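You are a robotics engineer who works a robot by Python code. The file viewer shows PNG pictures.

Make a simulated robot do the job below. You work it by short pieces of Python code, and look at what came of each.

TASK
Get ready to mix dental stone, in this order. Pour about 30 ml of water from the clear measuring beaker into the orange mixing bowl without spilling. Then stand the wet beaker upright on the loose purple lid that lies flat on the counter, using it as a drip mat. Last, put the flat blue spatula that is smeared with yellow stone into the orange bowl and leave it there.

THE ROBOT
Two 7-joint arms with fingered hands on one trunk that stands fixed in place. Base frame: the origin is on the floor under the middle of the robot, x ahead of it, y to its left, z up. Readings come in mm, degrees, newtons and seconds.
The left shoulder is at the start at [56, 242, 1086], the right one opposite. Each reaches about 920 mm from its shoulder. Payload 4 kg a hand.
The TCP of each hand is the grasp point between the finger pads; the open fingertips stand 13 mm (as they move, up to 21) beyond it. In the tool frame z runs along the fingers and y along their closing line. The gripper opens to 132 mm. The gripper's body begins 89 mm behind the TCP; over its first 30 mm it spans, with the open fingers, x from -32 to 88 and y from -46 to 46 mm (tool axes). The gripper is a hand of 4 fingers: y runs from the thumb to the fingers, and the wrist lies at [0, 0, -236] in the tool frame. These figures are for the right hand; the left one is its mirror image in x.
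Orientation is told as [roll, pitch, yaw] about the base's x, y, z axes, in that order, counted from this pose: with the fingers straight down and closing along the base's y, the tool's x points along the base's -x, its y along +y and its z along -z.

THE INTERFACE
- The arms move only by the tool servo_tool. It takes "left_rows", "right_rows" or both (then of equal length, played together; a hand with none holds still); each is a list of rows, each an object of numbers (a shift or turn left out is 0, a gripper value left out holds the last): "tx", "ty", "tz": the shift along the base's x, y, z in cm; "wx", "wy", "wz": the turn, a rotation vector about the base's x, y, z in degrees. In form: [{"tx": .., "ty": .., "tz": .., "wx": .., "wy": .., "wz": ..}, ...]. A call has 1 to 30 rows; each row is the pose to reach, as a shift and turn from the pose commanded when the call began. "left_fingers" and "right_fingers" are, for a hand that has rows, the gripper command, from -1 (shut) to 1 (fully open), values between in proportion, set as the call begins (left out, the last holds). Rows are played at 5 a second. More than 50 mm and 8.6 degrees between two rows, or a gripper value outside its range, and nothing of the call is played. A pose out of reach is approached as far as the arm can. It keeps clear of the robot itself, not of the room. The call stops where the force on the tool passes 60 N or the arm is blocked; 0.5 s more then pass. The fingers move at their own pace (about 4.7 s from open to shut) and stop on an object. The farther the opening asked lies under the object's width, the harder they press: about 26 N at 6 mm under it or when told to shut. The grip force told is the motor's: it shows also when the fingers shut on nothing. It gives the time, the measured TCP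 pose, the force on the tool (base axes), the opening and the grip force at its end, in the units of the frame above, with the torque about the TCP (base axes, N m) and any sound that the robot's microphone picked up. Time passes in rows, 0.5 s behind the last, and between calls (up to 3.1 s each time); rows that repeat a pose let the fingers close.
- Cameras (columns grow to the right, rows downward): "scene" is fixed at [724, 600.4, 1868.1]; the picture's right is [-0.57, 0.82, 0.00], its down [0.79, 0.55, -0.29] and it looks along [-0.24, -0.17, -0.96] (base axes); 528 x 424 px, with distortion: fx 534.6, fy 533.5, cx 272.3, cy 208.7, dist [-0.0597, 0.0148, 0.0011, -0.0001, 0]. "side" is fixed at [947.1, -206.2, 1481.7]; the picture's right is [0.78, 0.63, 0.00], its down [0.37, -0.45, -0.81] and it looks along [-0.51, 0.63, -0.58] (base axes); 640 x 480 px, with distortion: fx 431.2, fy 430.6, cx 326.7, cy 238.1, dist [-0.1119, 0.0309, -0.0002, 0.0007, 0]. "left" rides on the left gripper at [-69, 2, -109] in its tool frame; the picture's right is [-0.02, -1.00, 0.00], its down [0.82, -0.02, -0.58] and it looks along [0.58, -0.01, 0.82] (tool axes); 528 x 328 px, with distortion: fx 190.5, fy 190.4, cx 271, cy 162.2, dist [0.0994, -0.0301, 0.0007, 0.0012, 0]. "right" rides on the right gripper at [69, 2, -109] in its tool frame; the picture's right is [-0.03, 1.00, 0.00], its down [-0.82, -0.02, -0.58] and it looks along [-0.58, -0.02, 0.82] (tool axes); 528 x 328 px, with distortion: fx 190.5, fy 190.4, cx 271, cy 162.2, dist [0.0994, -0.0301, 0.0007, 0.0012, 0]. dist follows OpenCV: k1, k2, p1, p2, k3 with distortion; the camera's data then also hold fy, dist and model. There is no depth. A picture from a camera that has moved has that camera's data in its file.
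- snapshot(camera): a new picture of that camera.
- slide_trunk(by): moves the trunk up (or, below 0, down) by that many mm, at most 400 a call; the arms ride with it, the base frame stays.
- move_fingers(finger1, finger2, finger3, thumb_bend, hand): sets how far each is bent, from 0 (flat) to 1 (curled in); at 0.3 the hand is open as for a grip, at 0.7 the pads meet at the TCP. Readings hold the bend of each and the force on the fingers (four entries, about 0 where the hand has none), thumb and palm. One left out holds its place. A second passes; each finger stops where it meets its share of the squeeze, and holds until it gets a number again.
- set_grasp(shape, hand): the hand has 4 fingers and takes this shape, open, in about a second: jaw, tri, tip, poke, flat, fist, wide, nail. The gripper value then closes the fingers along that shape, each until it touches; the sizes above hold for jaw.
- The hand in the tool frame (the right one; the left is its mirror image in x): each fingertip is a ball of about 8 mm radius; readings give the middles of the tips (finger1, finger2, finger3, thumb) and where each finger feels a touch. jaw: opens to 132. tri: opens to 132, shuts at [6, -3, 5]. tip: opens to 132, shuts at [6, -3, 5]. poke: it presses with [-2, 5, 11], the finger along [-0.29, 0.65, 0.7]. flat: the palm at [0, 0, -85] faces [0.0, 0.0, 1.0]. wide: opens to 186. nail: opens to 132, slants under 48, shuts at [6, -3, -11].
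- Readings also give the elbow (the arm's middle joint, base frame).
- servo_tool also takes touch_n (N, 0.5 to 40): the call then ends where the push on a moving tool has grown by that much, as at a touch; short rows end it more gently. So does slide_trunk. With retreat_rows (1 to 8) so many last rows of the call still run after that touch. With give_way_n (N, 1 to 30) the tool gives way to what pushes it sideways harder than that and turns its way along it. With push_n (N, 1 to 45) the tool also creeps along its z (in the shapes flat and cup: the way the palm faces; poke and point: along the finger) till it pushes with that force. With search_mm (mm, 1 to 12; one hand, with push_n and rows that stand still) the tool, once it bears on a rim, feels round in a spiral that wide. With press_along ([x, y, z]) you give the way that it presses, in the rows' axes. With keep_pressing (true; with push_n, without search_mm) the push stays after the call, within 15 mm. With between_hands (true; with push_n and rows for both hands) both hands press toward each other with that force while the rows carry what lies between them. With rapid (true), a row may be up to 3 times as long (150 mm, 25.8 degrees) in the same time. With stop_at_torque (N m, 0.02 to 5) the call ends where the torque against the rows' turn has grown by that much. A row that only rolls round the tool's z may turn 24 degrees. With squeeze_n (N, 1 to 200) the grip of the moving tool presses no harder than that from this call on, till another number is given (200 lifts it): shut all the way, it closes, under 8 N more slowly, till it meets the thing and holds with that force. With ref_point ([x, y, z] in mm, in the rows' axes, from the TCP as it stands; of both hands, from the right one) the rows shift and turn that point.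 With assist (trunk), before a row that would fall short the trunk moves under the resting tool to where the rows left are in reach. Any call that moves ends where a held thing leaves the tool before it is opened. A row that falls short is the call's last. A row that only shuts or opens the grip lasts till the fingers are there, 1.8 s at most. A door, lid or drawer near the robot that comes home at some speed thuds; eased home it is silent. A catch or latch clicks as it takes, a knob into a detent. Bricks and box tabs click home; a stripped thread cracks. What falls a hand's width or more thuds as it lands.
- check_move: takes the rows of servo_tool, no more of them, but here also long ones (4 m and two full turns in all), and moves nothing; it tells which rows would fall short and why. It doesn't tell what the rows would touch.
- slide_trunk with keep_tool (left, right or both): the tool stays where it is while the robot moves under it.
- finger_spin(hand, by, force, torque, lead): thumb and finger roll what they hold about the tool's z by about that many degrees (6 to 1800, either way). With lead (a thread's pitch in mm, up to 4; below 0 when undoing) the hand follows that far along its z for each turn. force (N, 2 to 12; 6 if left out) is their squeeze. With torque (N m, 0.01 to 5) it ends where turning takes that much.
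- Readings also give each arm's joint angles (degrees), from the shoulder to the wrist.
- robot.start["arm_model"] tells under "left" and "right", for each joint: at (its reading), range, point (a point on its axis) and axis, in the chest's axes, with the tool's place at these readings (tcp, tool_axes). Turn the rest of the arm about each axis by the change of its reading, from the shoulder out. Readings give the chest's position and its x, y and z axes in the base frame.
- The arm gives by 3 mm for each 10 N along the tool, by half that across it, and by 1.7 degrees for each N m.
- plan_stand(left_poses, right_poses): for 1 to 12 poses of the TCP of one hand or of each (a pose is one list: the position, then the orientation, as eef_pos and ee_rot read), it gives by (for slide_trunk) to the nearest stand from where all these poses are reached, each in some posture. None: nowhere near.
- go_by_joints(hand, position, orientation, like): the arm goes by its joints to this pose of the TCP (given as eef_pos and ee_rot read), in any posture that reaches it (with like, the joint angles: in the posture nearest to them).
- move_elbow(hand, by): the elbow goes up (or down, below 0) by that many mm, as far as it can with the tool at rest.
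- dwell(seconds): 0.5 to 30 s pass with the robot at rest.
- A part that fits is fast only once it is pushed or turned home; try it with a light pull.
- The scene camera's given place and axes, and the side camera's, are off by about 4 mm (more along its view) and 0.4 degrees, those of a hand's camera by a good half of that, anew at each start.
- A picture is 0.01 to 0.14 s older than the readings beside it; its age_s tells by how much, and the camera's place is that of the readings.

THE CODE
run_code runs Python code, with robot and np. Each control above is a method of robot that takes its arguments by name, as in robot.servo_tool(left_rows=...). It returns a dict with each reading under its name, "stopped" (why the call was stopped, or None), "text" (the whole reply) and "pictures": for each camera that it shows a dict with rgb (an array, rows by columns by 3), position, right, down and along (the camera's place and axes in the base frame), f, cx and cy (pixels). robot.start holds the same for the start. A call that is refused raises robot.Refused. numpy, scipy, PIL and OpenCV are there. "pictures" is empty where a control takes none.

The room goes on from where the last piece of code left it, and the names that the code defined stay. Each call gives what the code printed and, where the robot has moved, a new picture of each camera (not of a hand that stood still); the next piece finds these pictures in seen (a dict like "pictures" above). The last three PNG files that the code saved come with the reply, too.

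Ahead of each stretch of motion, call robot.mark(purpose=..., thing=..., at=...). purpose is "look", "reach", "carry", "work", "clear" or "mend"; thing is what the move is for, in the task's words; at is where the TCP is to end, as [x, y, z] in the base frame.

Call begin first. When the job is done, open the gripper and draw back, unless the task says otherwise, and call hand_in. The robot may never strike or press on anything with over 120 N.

Request:
begin()

```text
The code runs in /workdir/runs/start0.
t: 0.0
left_eef_pos: [446.5, 488.6, 1212.0]
left_ee_rot: [0.0, 0.1, 0.1]
left_ft_force: [-0.2, -0.1, 0.8]
left_wrist_torque: [0.03, 0.03, -0.01]
left_width: 132.0
left_gripper_force: 0.0
left_shape: jaw
left_bend: [0.3, 0.3, 0.3, 0.3]
left_finger forces: [0.0, 0.0, 0.0, 0.0, 0.0, 0.0]
left_fingertips: [[-17.5, 73.8, 5.4], [18.7, 74.7, 4.2], [18.7, -74.2, 5.0], [-18.5, -74.1, 5.1]]
left_joint angles: [168.1, 52.5, -136.8, 71.9, -59.2, 115.2, -80.4]
left_elbow: [158.6, 510.9, 1298.4]
right_eef_pos: [465.3, 80.2, 1164.6]
right_ee_rot: [0.0, 0.0, 0.1]
right_ft_force: [0.1, -0.4, 0.5]
right_wrist_torque: [-0.01, 0.01, 0.0]
right_width: 131.8
right_gripper_force: 0.0
right_shape: jaw
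right_bend: [0.3, 0.3, 0.3, 0.3]
right_finger forces: [0.1, 0.1, 0.0, 0.0, 0.0, 0.0]
right_fingertips: [[18.5, 73.5, 5.0], [-17.9, 74.4, 5.0], [-18.7, -74.1, 5.1], [17.0, -73.9, 4.6]]
right_joint angles: [125.0, -2.9, -71.9, 64.5, 109.2, -115.2, -13.9]
right_elbow: [365.9, -192.8, 1254.7]
trunk travel left (down, up): [-314.0, 441.0]
chest position: [37.4, -0.8, 1088.1]
chest axes: [[0.99, 0.0003, -0.1411], [-0.0004, 1.0, -0.0001], [0.1411, 0.0001, 0.99]]
at 0 s; pictures: scene, right, left, side
```

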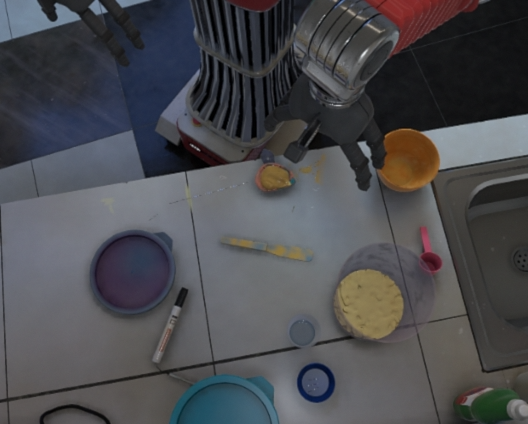

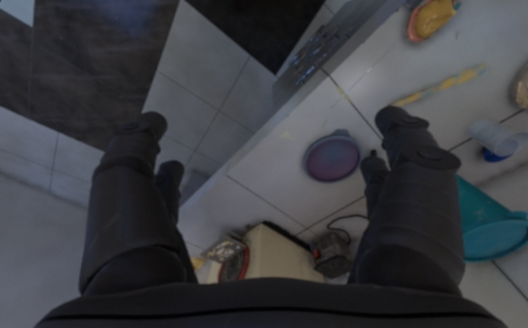

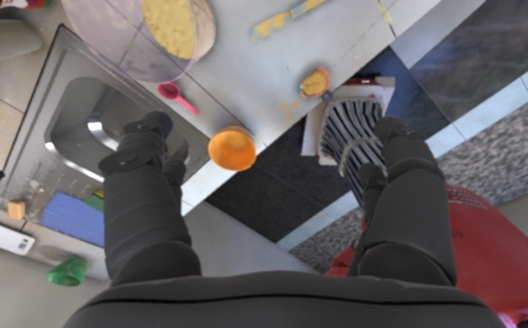

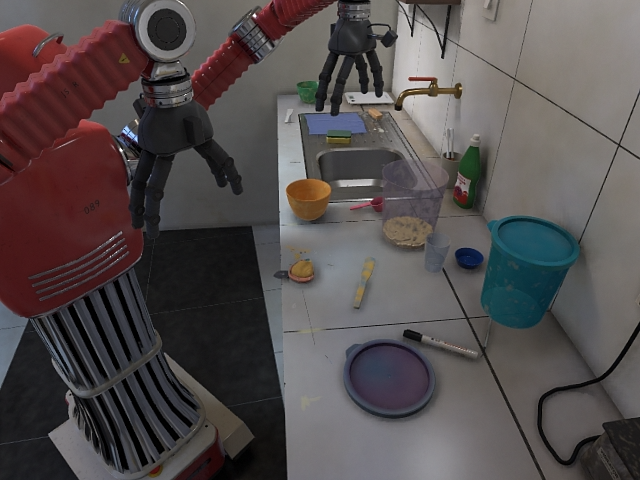

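```python
import cv2, json
from PIL import Image
P=robot.start['pictures']
for k,v in P.items():
    print(k,{a:(b if a!='rgb' else b.shape) for a,b in v.items()})
print(robot.start.keys())
print(robot.start['arm_model'])
def crop(pic,x0,y0,x1,y1,s,name,grid=True):
    im=np.array(pic['rgb'])[y0:y1,x0:x1]
    im=cv2.resize(im,None,fx=s,fy=s,interpolation=cv2.INTER_CUBIC).copy()
    if grid:
        step=10 if s>=6 else 20
        for x in range((x0//step+1)*step,x1,step):
            X=int((x-x0+0.5)*s); cv2.line(im,(X,0),(X,8),(255,255,0),1); cv2.putText(im,str(x),(X-12,20),0,0.35,(255,255,0),1)
        for y in range((y0//step+1)*step,y1,step):
            Y=int((y-y0+0.5)*s); cv2.line(im,(0,Y),(8,Y),(255,255,0),1); cv2.putText(im,str(y),(10,Y+4),0,0.35,(255,255,0),1)
    Image.fromarray(im).save(name)
crop(P['scene'],200,110,480,424,3,'a.png')
crop(P['side'],270,160,520,430,4,'b.png')
crop(P['side'],400,210,500,290,10,'c.png')
```

```text
scene {'position': array([ 724. ,  600.4, 1868.1]), 'right': array([-0.5716,  0.8206,  0.    ]), 'down': array([ 0.785 ,  0.5468, -0.2912]), 'along': array([-0.239 , -0.1665, -0.9567]), 'f': 534.6, 'cx': 272.3, 'cy': 208.7, 'fy': 533.5, 'dist': array([-0.0597,  0.0148,  0.0011, -0.0001,  0.    ]), 'model': 'radial', 'age_s': 0.039, 'rgb': (424, 528, 3)}
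right {'position': array([ 395.7,   81.7, 1271.3]), 'right': array([ 2.430e-02,  9.997e-01, -8.000e-04]), 'down': array([ 0.816 , -0.0194,  0.5776]), 'along': array([ 0.5774, -0.0146, -0.8163]), 'f': 190.5, 'cx': 271.0, 'cy': 162.2, 'fy': 190.4, 'dist': array([ 0.0994, -0.0301,  0.0007,  0.0012,  0.    ]), 'model': 'radial', 'age_s': 0.027, 'rgb': (328, 528, 3)}
left {'position': array([ 515.9,  491.1, 1320.5]), 'right': array([ 2.720e-02, -9.996e-01,  1.000e-04]), 'down': array([-0.8151, -0.0222,  0.5788]), 'along': array([-0.5786, -0.0159, -0.8155]), 'f': 190.5, 'cx': 271.0, 'cy': 162.2, 'fy': 190.4, 'dist': array([ 0.0994, -0.0301,  0.0007,  0.0012,  0.    ]), 'model': 'radial', 'age_s': 0.03, 'rgb': (328, 528, 3)}
side {'position': array([ 947.1, -206.2, 1481.7]), 'right': array([0.775 , 0.6319, 0.    ]), 'down': array([ 0.3664, -0.4494, -0.8147]), 'along': array([-0.5148,  0.6314, -0.5798]), 'f': 431.2, 'cx': 326.7, 'cy': 238.1, 'fy': 430.6, 'dist': array([-0.1119,  0.0309, -0.0002,  0.0007,  0.    ]), 'model': 'radial', 'age_s': 0.021, 'rgb': (480, 640, 3)}
dict_keys(['stopped', 'text', 't', 'left_eef_pos', 'left_ee_rot', 'left_ft_force', 'left_wrist_torque', 'left_width', 'left_gripper_force', 'left_shape', 'left_bend', 'left_finger forces', 'left_fingertips', 'left_joint angles', 'left_elbow', 'right_eef_pos', 'right_ee_rot', 'right_ft_force', 'right_wrist_torque', 'right_width', 'right_gripper_force', 'right_shape', 'right_bend', 'right_finger forces', 'right_fingertips', 'right_joint angles', 'right_elbow', 'trunk travel left (down, up)', 'chest position', 'chest axes', 'pictures', 'arm_model'])
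{'left': {'at': [168.08, 52.48, -136.81, 71.88, -59.22, 115.21, -80.44], 'range': [[-66.0, 170.0], [-23.0, 147.0], [-147.0, 147.0], [2.0, 144.0], [-164.0, 164.0], [-115.0, 115.0], [-172.0, 172.0]], 'point': [[18.8, 170.3, 1.4], [18.8, 242.3, 1.4], [32.1, 326.4, 64.6], [88.6, 509.9, 223.9], [170.3, 521.6, 294.9], [353.0, 488.4, 416.5], [360.8, 488.4, 362.0]], 'axis': [[0.0, -1.0, -0.0001], [-0.9786, 0.0, 0.2057], [-0.1253, -0.7931, -0.596], [0.5508, 0.4441, -0.7067], [-0.8232, 0.1494, -0.5477], [0.1636, 0.9863, 0.0231], [-0.1412, 0.0002, 0.99]], 'slides': [False, False, False, False, False, False, False], 'tcp': [386.4, 488.3, 182.5], 'tool_axes': [[-0.99, -0.0009, -0.1412], [-0.0009, 1.0, -0.0003], [0.1412, -0.0002, -0.99]]}, 'right': {'at': [125.02, -2.92, -71.86, 64.49, 109.25, -115.21, -13.93], 'range': [[-66.0, 170.0], [-23.0, 147.0], [-147.0, 147.0], [2.0, 144.0], [-164.0, 164.0], [-115.0, 115.0], [-172.0, 172.0]], 'point': [[18.8, -170.5, 1.4], [18.8, -242.5, 1.4], [105.5, -237.1, 62.3], [301.1, -195.2, 211.3], [342.9, -114.7, 271.5], [377.3, 80.3, 371.9], [385.1, 80.3, 317.4]], 'axis': [[0.0, -1.0, -0.0001], [0.5747, 0.0001, -0.8184], [0.8173, 0.0509, 0.5739], [-0.5331, -0.311, 0.7868], [0.1548, 0.8784, 0.4522], [0.961, -0.2401, 0.1373], [0.1414, -0.0002, -0.99]], 'slides': [False, False, False, False, False, False, False], 'tcp': [410.7, 80.3, 137.9], 'tool_axes': [[-0.99, -0.0006, -0.1414], [-0.0006, 1.0, -0.0003], [0.1414, -0.0002, -0.99]]}}
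at 0 s; pictures: a.png, b.png, c.png
```

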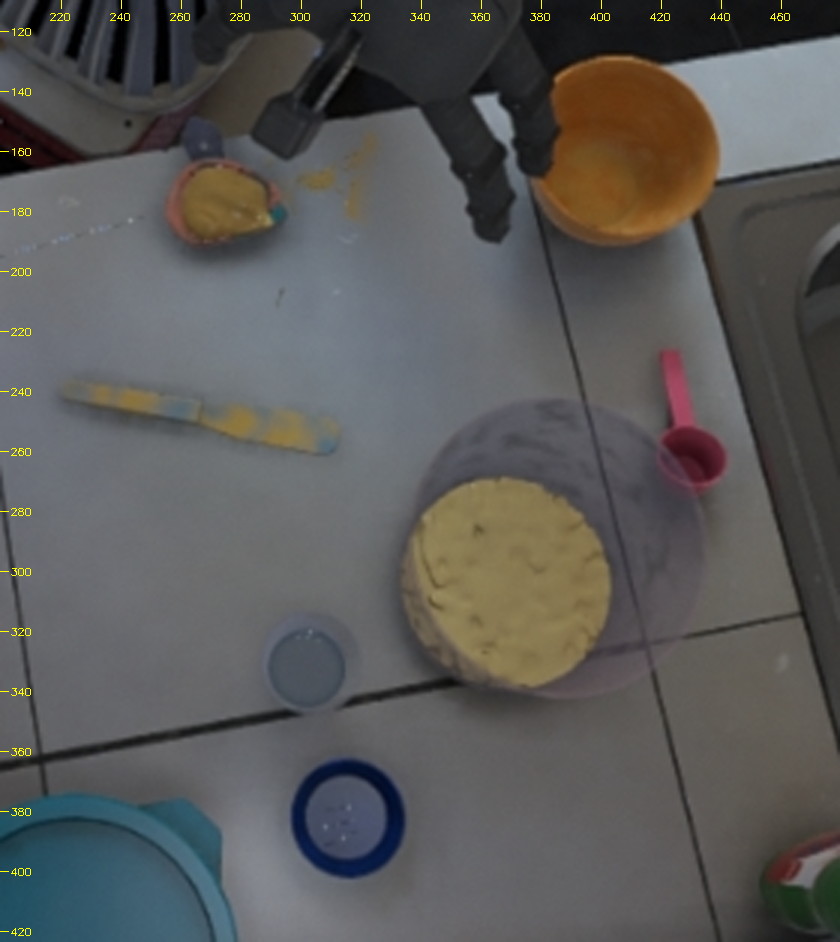

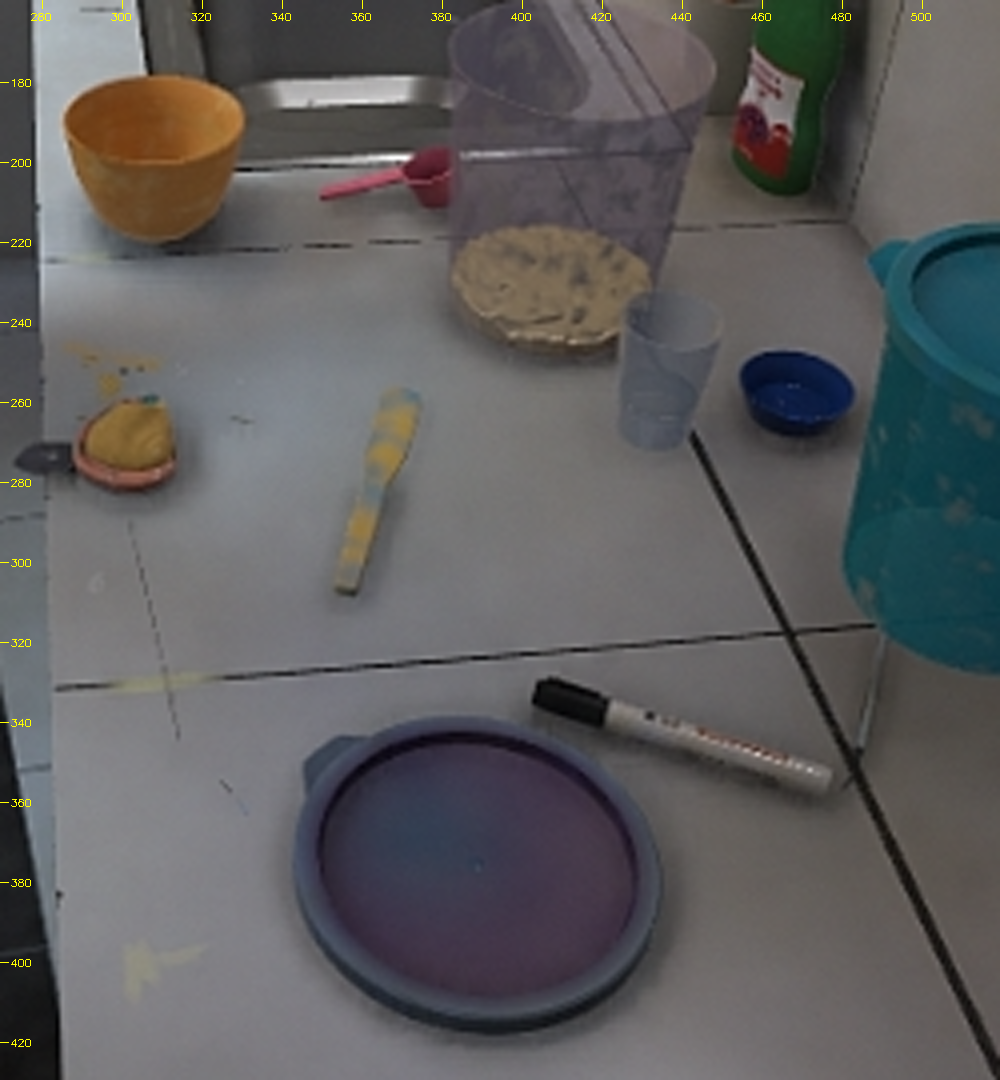

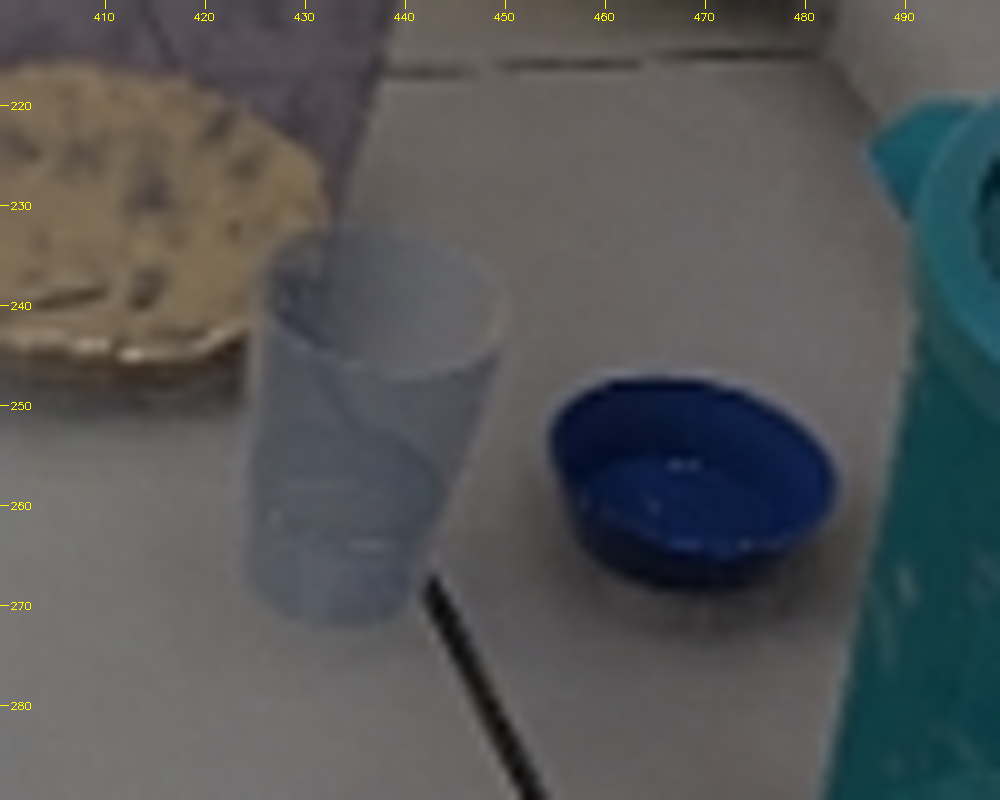

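```python
def Kof(p): return np.array([[p['f'],0,p['cx']],[0,p.get('fy',p['f']),p['cy']],[0,0,1.]])
def Rof(p): return np.array([p['right'],p['down'],p['along']],float)
def ray(p,u,v):
    n=cv2.undistortPointsIter(np.array([[[u,v]]],float),Kof(p),np.array(p['dist'],float),None,None,(3,100,1e-10))[0,0]
    d=Rof(p).T@np.array([n[0],n[1],1.]); return np.array(p['position'],float),d/np.linalg.norm(d)
def proj(p,X):
    X=np.atleast_2d(np.array(X,float)); c=(X-p['position'])@Rof(p).T
    uv,_=cv2.projectPoints(c,np.zeros(3),np.zeros(3),Kof(p),np.array(p['dist'],float)); return uv[:,0]
def onz(p,u,v,z):
    o,d=ray(p,u,v); return o+d*(z-o[2])/d[2]
def tri(*obs):
    A=np.zeros((3,3));b=np.zeros(3);rs=[]
    for p,u,v in obs:
        o,d=ray(p,u,v);M=np.eye(3)-np.outer(d,d);A+=M;b+=M@o;rs.append((o,M))
    X=np.linalg.solve(A,b);return X.round(1),[round(float(np.linalg.norm(M@(X-o))),1) for o,M in rs]
sc,sd=P['scene'],P['side']
print('tile cross',tri((sc,213.5,362),(sd,467,317.5)))
print('lid centre',tri((sc,132.5,272),(sd,388.5,375)))
print('spat handle end',tri((sc,220,239),(sd,355.5,306)))
print('spat blade end',tri((sc,312.5,255),(sd,369.5,256.5)))
print('marker cap',tri((sc,184,289),(sd,403.5,332)))
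print('marker end',tri((sc,156,362),(sd,477,354)))
print('beaker rim',tri((sc,303.5,329.5),(sd,437.8,239.5)))
print('bowl rim',tri((sc,407,159),(sd,307.8,189)))
print('blue rim',tri((sc,315.5,382),(sd,468.7,256)))
crop(sc,275,300,335,360,16,'a.png')
crop(sd,415,222,460,280,18,'b.png')
crop(P['right'],440,90,528,190,10,'c.png')
```

```text
tile cross (array([773.1, 497.7, 800.6]), [3.1, 3.1])
lid centre (array([724.1, 259. , 806. ]), [5.1, 5.1])
spat handle end (array([569.3, 364.3, 811.9]), [4.8, 4.8])
spat blade end (array([488.1, 536.6, 805.8]), [4.8, 4.8])
marker cap (array([691.5, 366.2, 810.7]), [5.3, 5.3])
marker end (array([835.3, 408.1, 809.2]), [4.0, 4.0])
beaker rim (array([630.8, 604.9, 887. ]), [2.9, 2.9])
bowl rim (array([238. , 587.5, 891.4]), [5.5, 5.5])
blue rim (array([691.7, 677.7, 822.9]), [3.5, 3.5])
at 0 s; pictures: a.png, b.png, c.png
```

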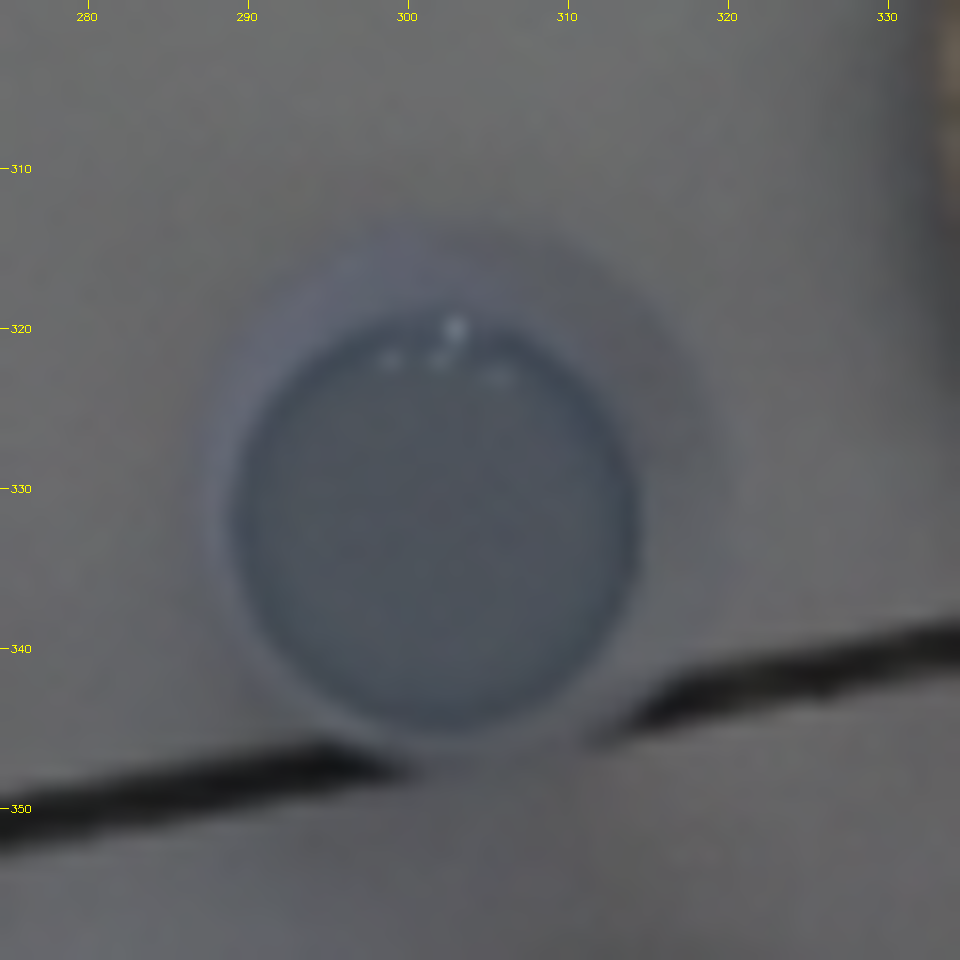

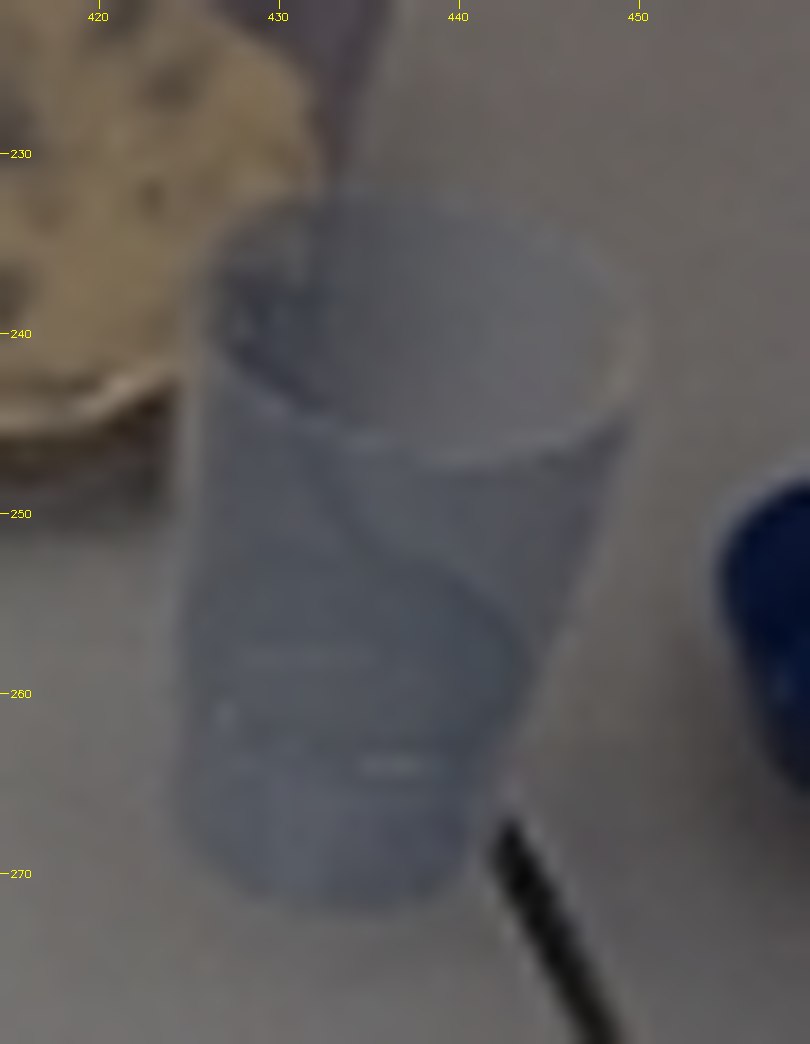

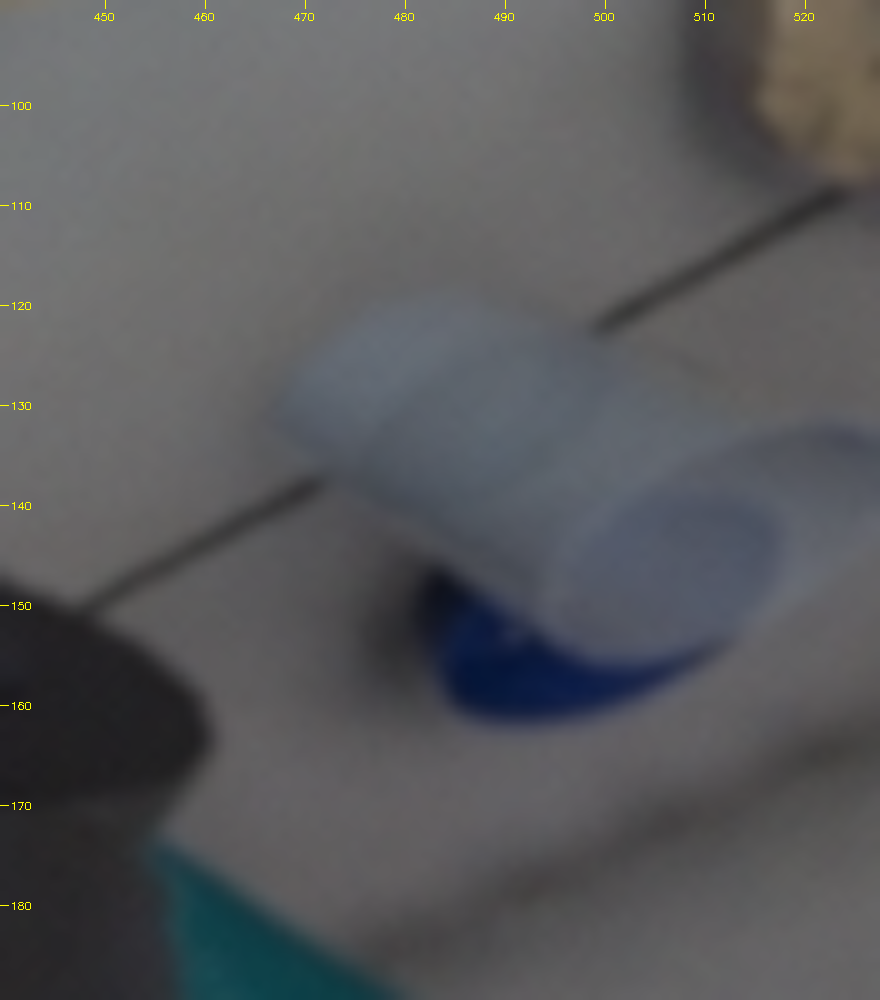

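```python
def avg(cam,n=8):
    ims=[]
    for i in range(n):
        r=robot.snapshot(camera=cam); p=r['pictures'][cam]; ims.append(np.array(p['rgb'],float))
    q=dict(p); q['fl']=np.mean(ims,0); q['rgb']=q['fl'].round().astype(np.uint8); return q
A={c:avg(c,6) for c in ['scene','side','left','right']}
def cropc(pic,x0,y0,x1,y1,s,name,lo=None,hi=None,curves=()):
    im=np.array(pic.get('fl',pic['rgb']),float)[y0:y1,x0:x1]
    lo=np.percentile(im,1) if lo is None else lo; hi=np.percentile(im,99.5) if hi is None else hi
    im=cv2.resize(im,None,fx=s,fy=s,interpolation=cv2.INTER_CUBIC)
    im=np.clip((im-lo)/(hi-lo)*255,0,255).astype(np.uint8).copy()
    step=5 if s>=12 else 10 if s>=5 else 20
    for x in range((x0//step+1)*step,x1,step):
        X=int((x-x0+0.5)*s); cv2.line(im,(X,0),(X,8),(255,255,0),1); cv2.putText(im,str(x),(X-12,20),0,0.35,(255,255,0),1)
    for y in range((y0//step+1)*step,y1,step):
        Y=int((y-y0+0.5)*s); cv2.line(im,(0,Y),(8,Y),(255,255,0),1); cv2.putText(im,str(y),(10,Y+4),0,0.35,(255,255,0),1)
    for C,col in curves:
        uv=proj(pic,C)
        for u,v in uv:
            if abs(u)<5000 and abs(v)<5000: cv2.circle(im,(int((u-x0+.5)*s),int((v-y0+.5)*s)),1,col,-1)
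    Image.fromarray(im).save(name)
cropc(A['side'],415,222,460,280,18,'a.png',55,125)
cropc(A['left'],120,0,420,200,4,'b.png',0,255)
cropc(A['right'],280,0,528,240,4,'c.png',0,180)
```

```text
at 0 s; pictures: a.png, b.png, c.png
```

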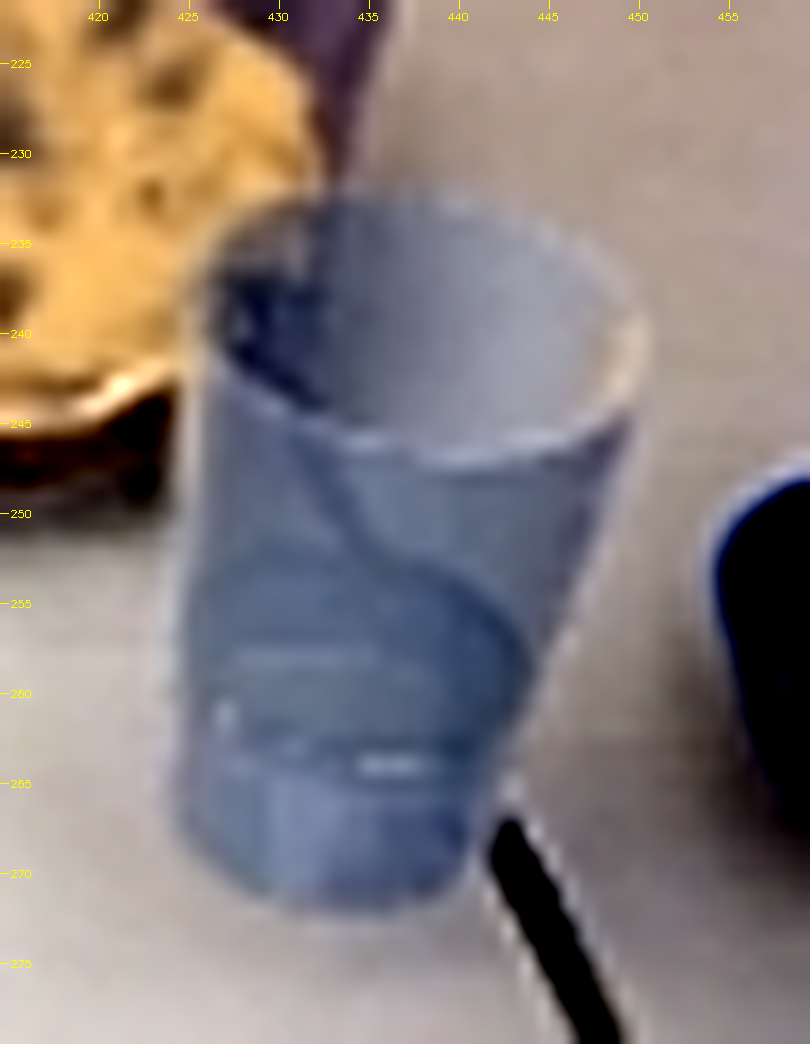

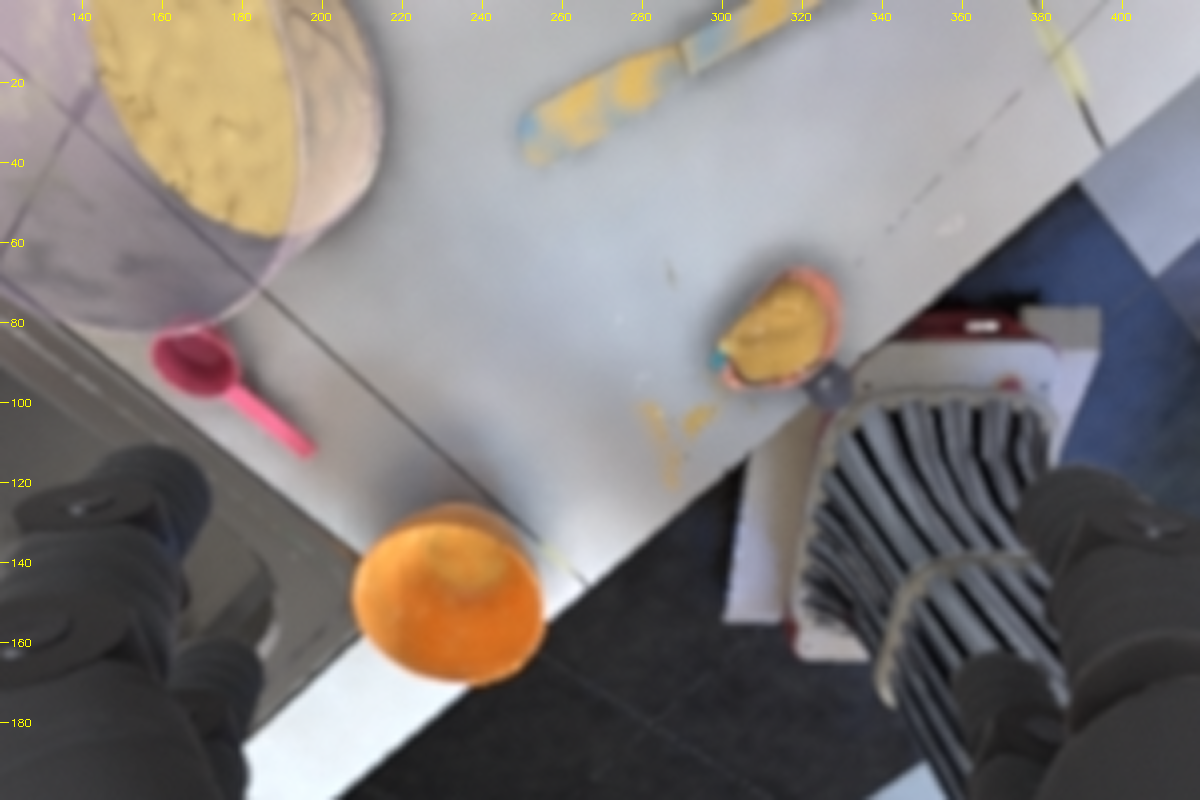

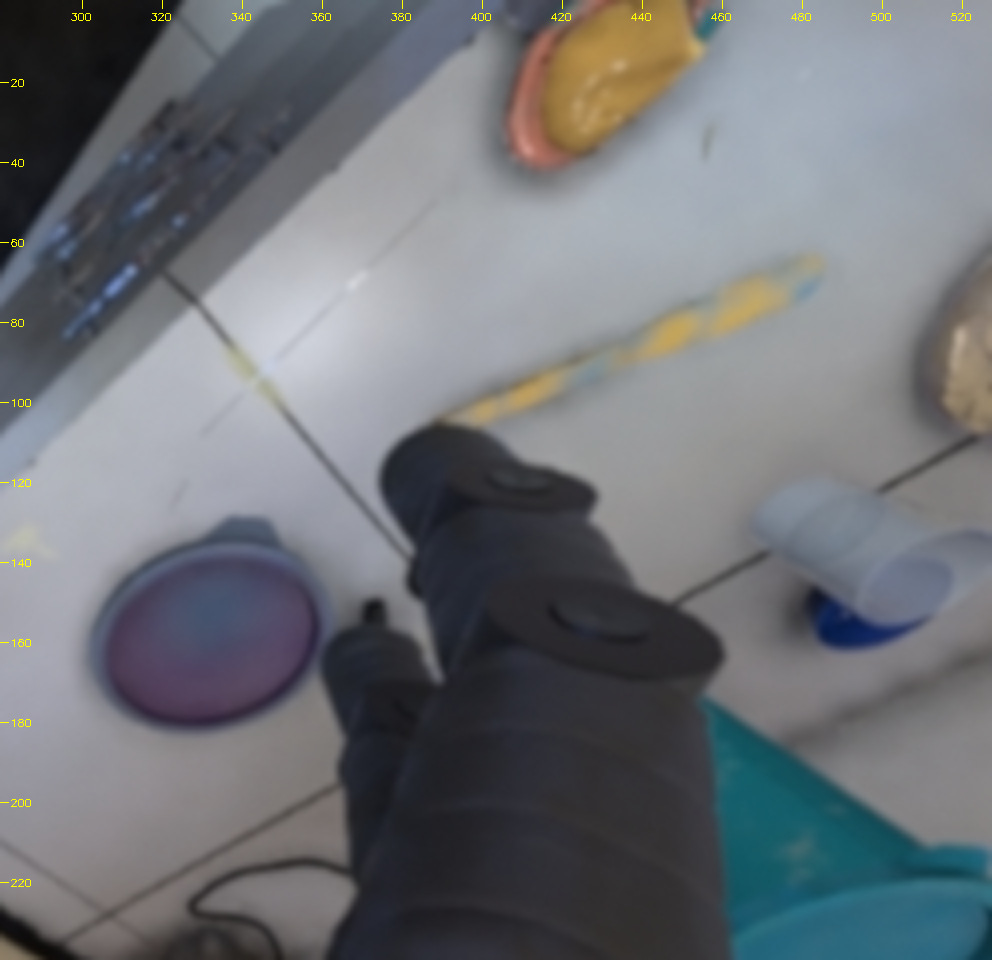

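```python
cropc(A['scene'],80,140,340,330,5,'a.png',40,170)
cropc(A['side'],270,200,450,420,5,'b.png',40,190)
cropc(A['scene'],320,110,470,350,5,'c.png',20,190)
```

```text
at 0 s; pictures: a.png, b.png, c.png
```

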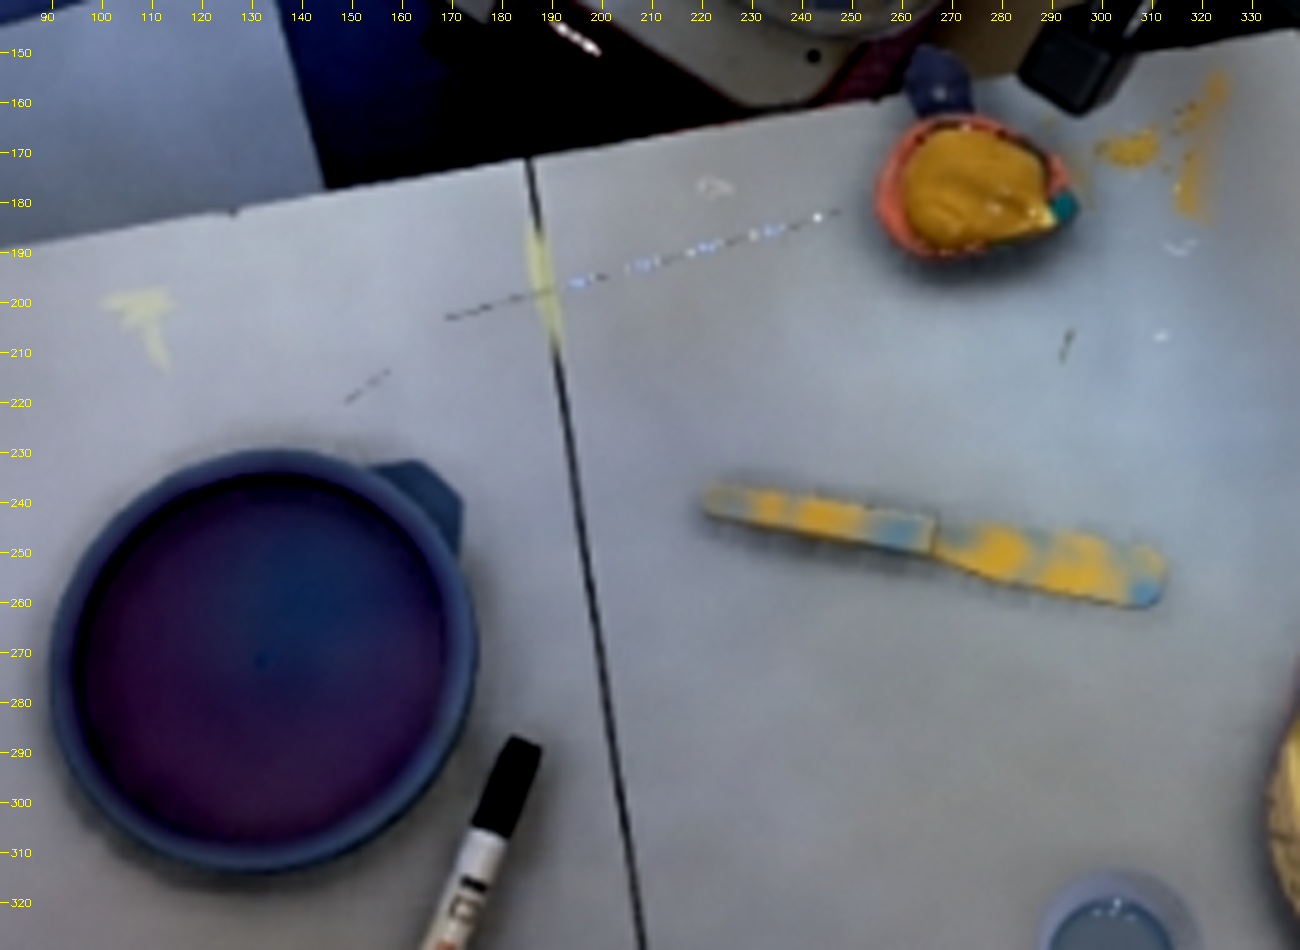

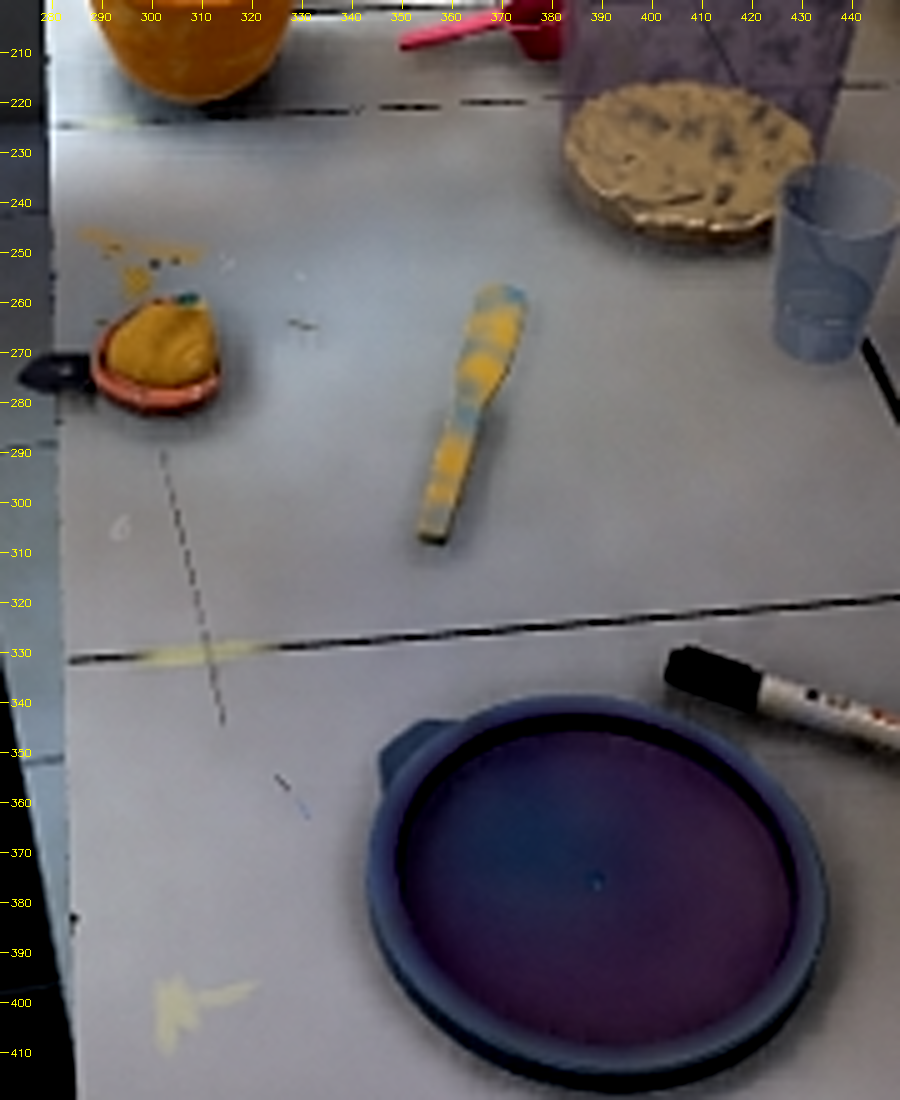

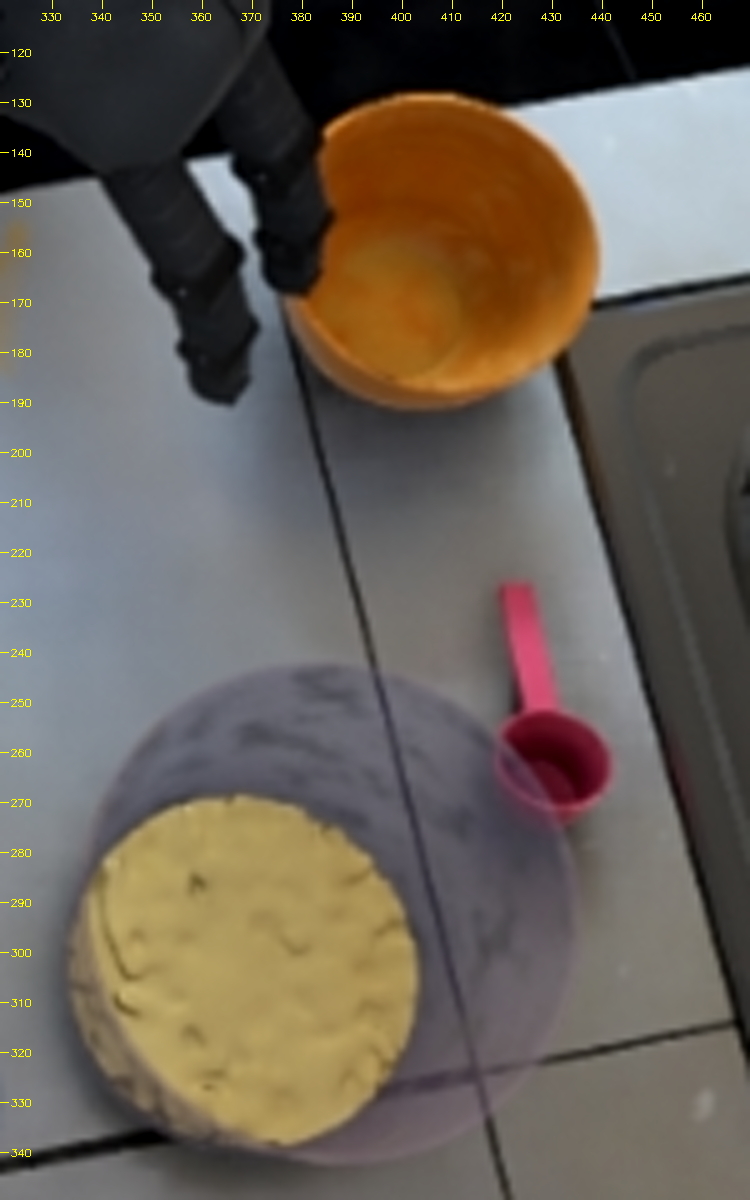

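```python
from scipy.optimize import least_squares
from scipy.spatial.transform import Rotation as Rot
pts=[ # (on counter?, obs)
 (1,dict(scene=(293,208.5),side=(330,264.4),left=(287.3,67.3),right=(456.2,35.3))),
 (1,dict(scene=(311.8,206.8),side=(329.8,254.8),left=(274.3,79.2),right=(480.7,17.8))),
 (1,dict(scene=(188.6,197.8),side=(311.3,330),left=(382.5,12.8),right=(343.5,94.5))),
 (1,dict(scene=(185.4,171),side=(283.3,331.7),left=(395.8,36.3),right=(330,75.5))),
 (1,dict(scene=(222.3,176.7),side=(293.8,305.3),left=(357.3,55.8))),
 (1,dict(scene=(305.8,169.3),side=(297,255.5),left=(294,104.3))),
 (1,dict(scene=(213.5,362),side=(467,317.5))),
 (1,dict(scene=(126,182),side=(284.3,383.2),right=(287.5,115))),
 (1,dict(scene=(152.7,217),side=(328,358.8),right=(324,123))),
 (1,dict(scene=(414.7,324),side=(417.5,218),left=(138,29.7))),
 (0,dict(scene=(131.8,271.7),side=(388.8,375.3))),
 (0,dict(scene=(422.8,226.2),side=(349.5,208),left=(197,112.5))),
 (0,dict(scene=(185,287.5),side=(403.7,331.7),right=(373,149.5))),
]
cams=['scene','side','left','right']
def adj(p,x):
    q=dict(p); R=Rot.from_rotvec(np.radians(x[3:])).as_matrix()
    q['position']=np.array(p['position'])+x[:3]
    for k in('right','down','along'): q[k]=R@np.array(p[k])
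    return q
X0=np.array([tri(*[(A[c],*uv) for c,uv in o.items()])[0] for _,o in pts])
def res(x):
    r=[];C={c:adj(A[c],x[6*i:6*i+6]) for i,c in enumerate(cams)}
    for i,c in enumerate(cams):
        s=1 if i<2 else .6
        r+=list(x[6*i:6*i+3]/(3*s))+list(x[6*i+3:6*i+6]/(.28*s))
    X=x[25:].reshape(-1,3)
    for (f,o),Xi in zip(pts,X):
        for c,uv in o.items(): r+=list((proj(C[c],Xi)[0]-uv)/.5)
        if f: r.append((Xi[2]-x[24])/.3)
    return np.array(r)
s=least_squares(res,np.r_[np.zeros(24),800,X0.ravel()])
cov=np.linalg.inv(s.jac.T@s.jac)
print(s.x[:24].reshape(4,6).round(2),s.x[24],np.sqrt(cov[24,24]),2*s.cost,len(s.fun)-len(s.x))
print(s.x[25:].reshape(-1,3).round(1))
OFF={c:s.x[6*i:6*i+6] for i,c in enumerate(cams)}
C={c:adj(A[c],OFF[c]) for c in cams}; ZC=s.x[24]
def circ(x,y,z,r,n=120):
    t=np.linspace(0,2*np.pi,n,endpoint=False); return np.c_[x+r*np.cos(t),y+r*np.sin(t),np.full(n,z)]
def fitc(obs,x0,fixz=None):
    def rr(x):
        r=[]
        z=x[2] if fixz is None else fixz
        for p,L in obs:
            for u,v in L:
                q=onz(p,u,v,z); r.append(np.hypot(q[0]-x[0],q[1]-x[1])-x[3])
        r.append((x[2]-z))
        return r
    s=least_squares(rr,x0); return s.x.round(1),np.std(s.fun).round(2)
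print('beaker rim',fitc([(C['scene'],[(286.8,330),(303,313.8),(319.5,330),(303,347),(292,318.5),(315,319)]),(C['side'],[(425.5,238.5),(436,232),(450.3,241),(440,247.2),(430,244.5),(445,234.3),(447,245.8),(429,233.5)])],[630,605,885,30]))
print('water',fitc([(C['scene'],[(288.8,332),(301.5,319),(314.5,332),(302,345.3)]),(C['side'],[(433,252),(439,253.2),(443.7,258.5),(435,264.5),(428,262.7),(425,257.5)])],[630,605,825,25]))
print('bowl',fitc([(C['scene'],[(405,128),(439.3,160),(428,136.5),(430,180),(408,187.5),(385,136),(385,177)]),(C['side'],[(285.5,190),(330.5,189),(308,178),(308,200.5)]),(C['left'],[(207.5,148),(255.7,153),(236,170.7),(231,129.8)])],[238,587,890,60]))
print('lid',fitc([(C['scene'],[(89.7,272),(175,268),(134,229.3),(130,313.5)]),(C['side'],[(343,374),(435,380),(387,338.5),(394,414.5)]),(C['right'],[(302.5,163),(338,134.5),(328,182)])],[724,259,810,85]))
print('tub',fitc([(C['scene'],[(385,242),(435,295),(388,342),(336.5,292)]),(C['side'],[(381.5,172),(448,177),(418,190),(412,159.5)]),(C['left'],[(155,82.5),(194,40),(185,71)])],[520,720,980,85]))
print('teal',fitc([(C['scene'],[(225,374.5),(278,420),(172,415),(195,383),(260,387)]),(C['side'],[(490,232),(520,215.5),(579,252),(548,268)])],[860,560,980,85]))
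print('blue',fitc([(C['scene'],[(296.5,382),(334.5,382),(315.5,362.5),(315.5,402)]),(C['side'],[(454.5,253.5),(483,258),(466,247),(471,265)])],[690,677,820,35]))
```

```text
[[-0.67 -0.38 -2.22  0.01 -0.05 -0.24]
 [ 2.13 -1.18 -3.49 -0.12 -0.47 -0.04]
 [ 1.06  0.35  1.23 -0.01 -0.1  -0.05]
 [-1.58  0.21  0.83  0.02  0.    0.2 ]] 791.4196530091025 2.6240146726164255 44.769326234821754 52
[[430.7 449.5 791.5]
 [404.2 480.4 791.4]
 [535.1 255.4 791.3]
 [493.2 213.2 791.5]
 [457.1 285.4 791.4]
 [341.2 423.3 791.4]
 [776.9 497.4 791.4]
 [583.6 121.6 791.4]
 [610.8 218.4 791.4]
 [491.3 782.6 791.4]
 [727.6 256.8 797.2]
 [308.8 694.8 793.1]
 [692.2 366.  799.1]]
beaker rim (array([634.4, 606.5, 876.3,  30. ]), np.float64(0.61))
water (array([634.1, 606.2, 819. ,  24.7]), np.float64(0.88))
bowl (array([234.9, 590.6, 878.1,  64.3]), np.float64(0.84))
lid (array([725.5, 257.4, 800. ,  86.5]), np.float64(0.73))
tub (array([512.7, 682.9, 981.2,  82.6]), np.float64(0.61))
teal (array([842.8, 591.5, 980.6,  87.5]), np.float64(1.53))
blue (array([695.3, 679.3, 812.5,  36.1]), np.float64(0.55))
at 0 s; pictures: none, as the robot has not moved
```

```python
cv=[(circ(634.3,606.4,876.3,30),(255,0,0)),(circ(634.3,606.4,819,24.7),(0,255,0)),(circ(634.3,606.4,791.4,22.5),(255,255,0))]
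cropc(C['side'],415,222,460,280,18,'a.png',55,125,cv)
cropc(C['right'],455,105,528,170,14,'b.png',55,125,cv)
# top view
xs=np.arange(1000,0,-1.);ys=np.arange(1000,0,-1.)
G=np.array([[x,y,ZC] for x in xs for y in ys]); uv=proj(C['scene'],G).reshape(1000,1000,2).astype(np.float32)
top=cv2.remap(C['scene']['rgb'],uv[...,0],uv[...,1],cv2.INTER_CUBIC)
top=np.clip(top*1.4,0,255).astype(np.uint8)
OBJ=dict(beaker=(634.3,606.4,876.3,30),bowl=(234.9,590.6,878.1,64.3),lid=(726,257,800,86.5),tub=(512.7,682.9,981.2,82.6),teal=(842.8,591.5,980.6,87.5),blue=(695.3,679.3,812.5,36.1))
for k,(x,y,z,r) in OBJ.items(): cv2.circle(top,(int(1000-y),int(1000-x)),int(r),(255,0,0),1)
for i in range(100,1000,100):
    cv2.putText(top,f'y{i}',(1000-i-15,15),0,.4,(255,255,0));cv2.putText(top,f'x{i}',(2,1000-i+4),0,.4,(255,255,0))
    for j in range(100,1000,100): cv2.circle(top,(i,j),1,(255,255,0),-1)
Image.fromarray(top).save('c.png')
```

```text
at 0 s; pictures: a.png, b.png, c.png
```

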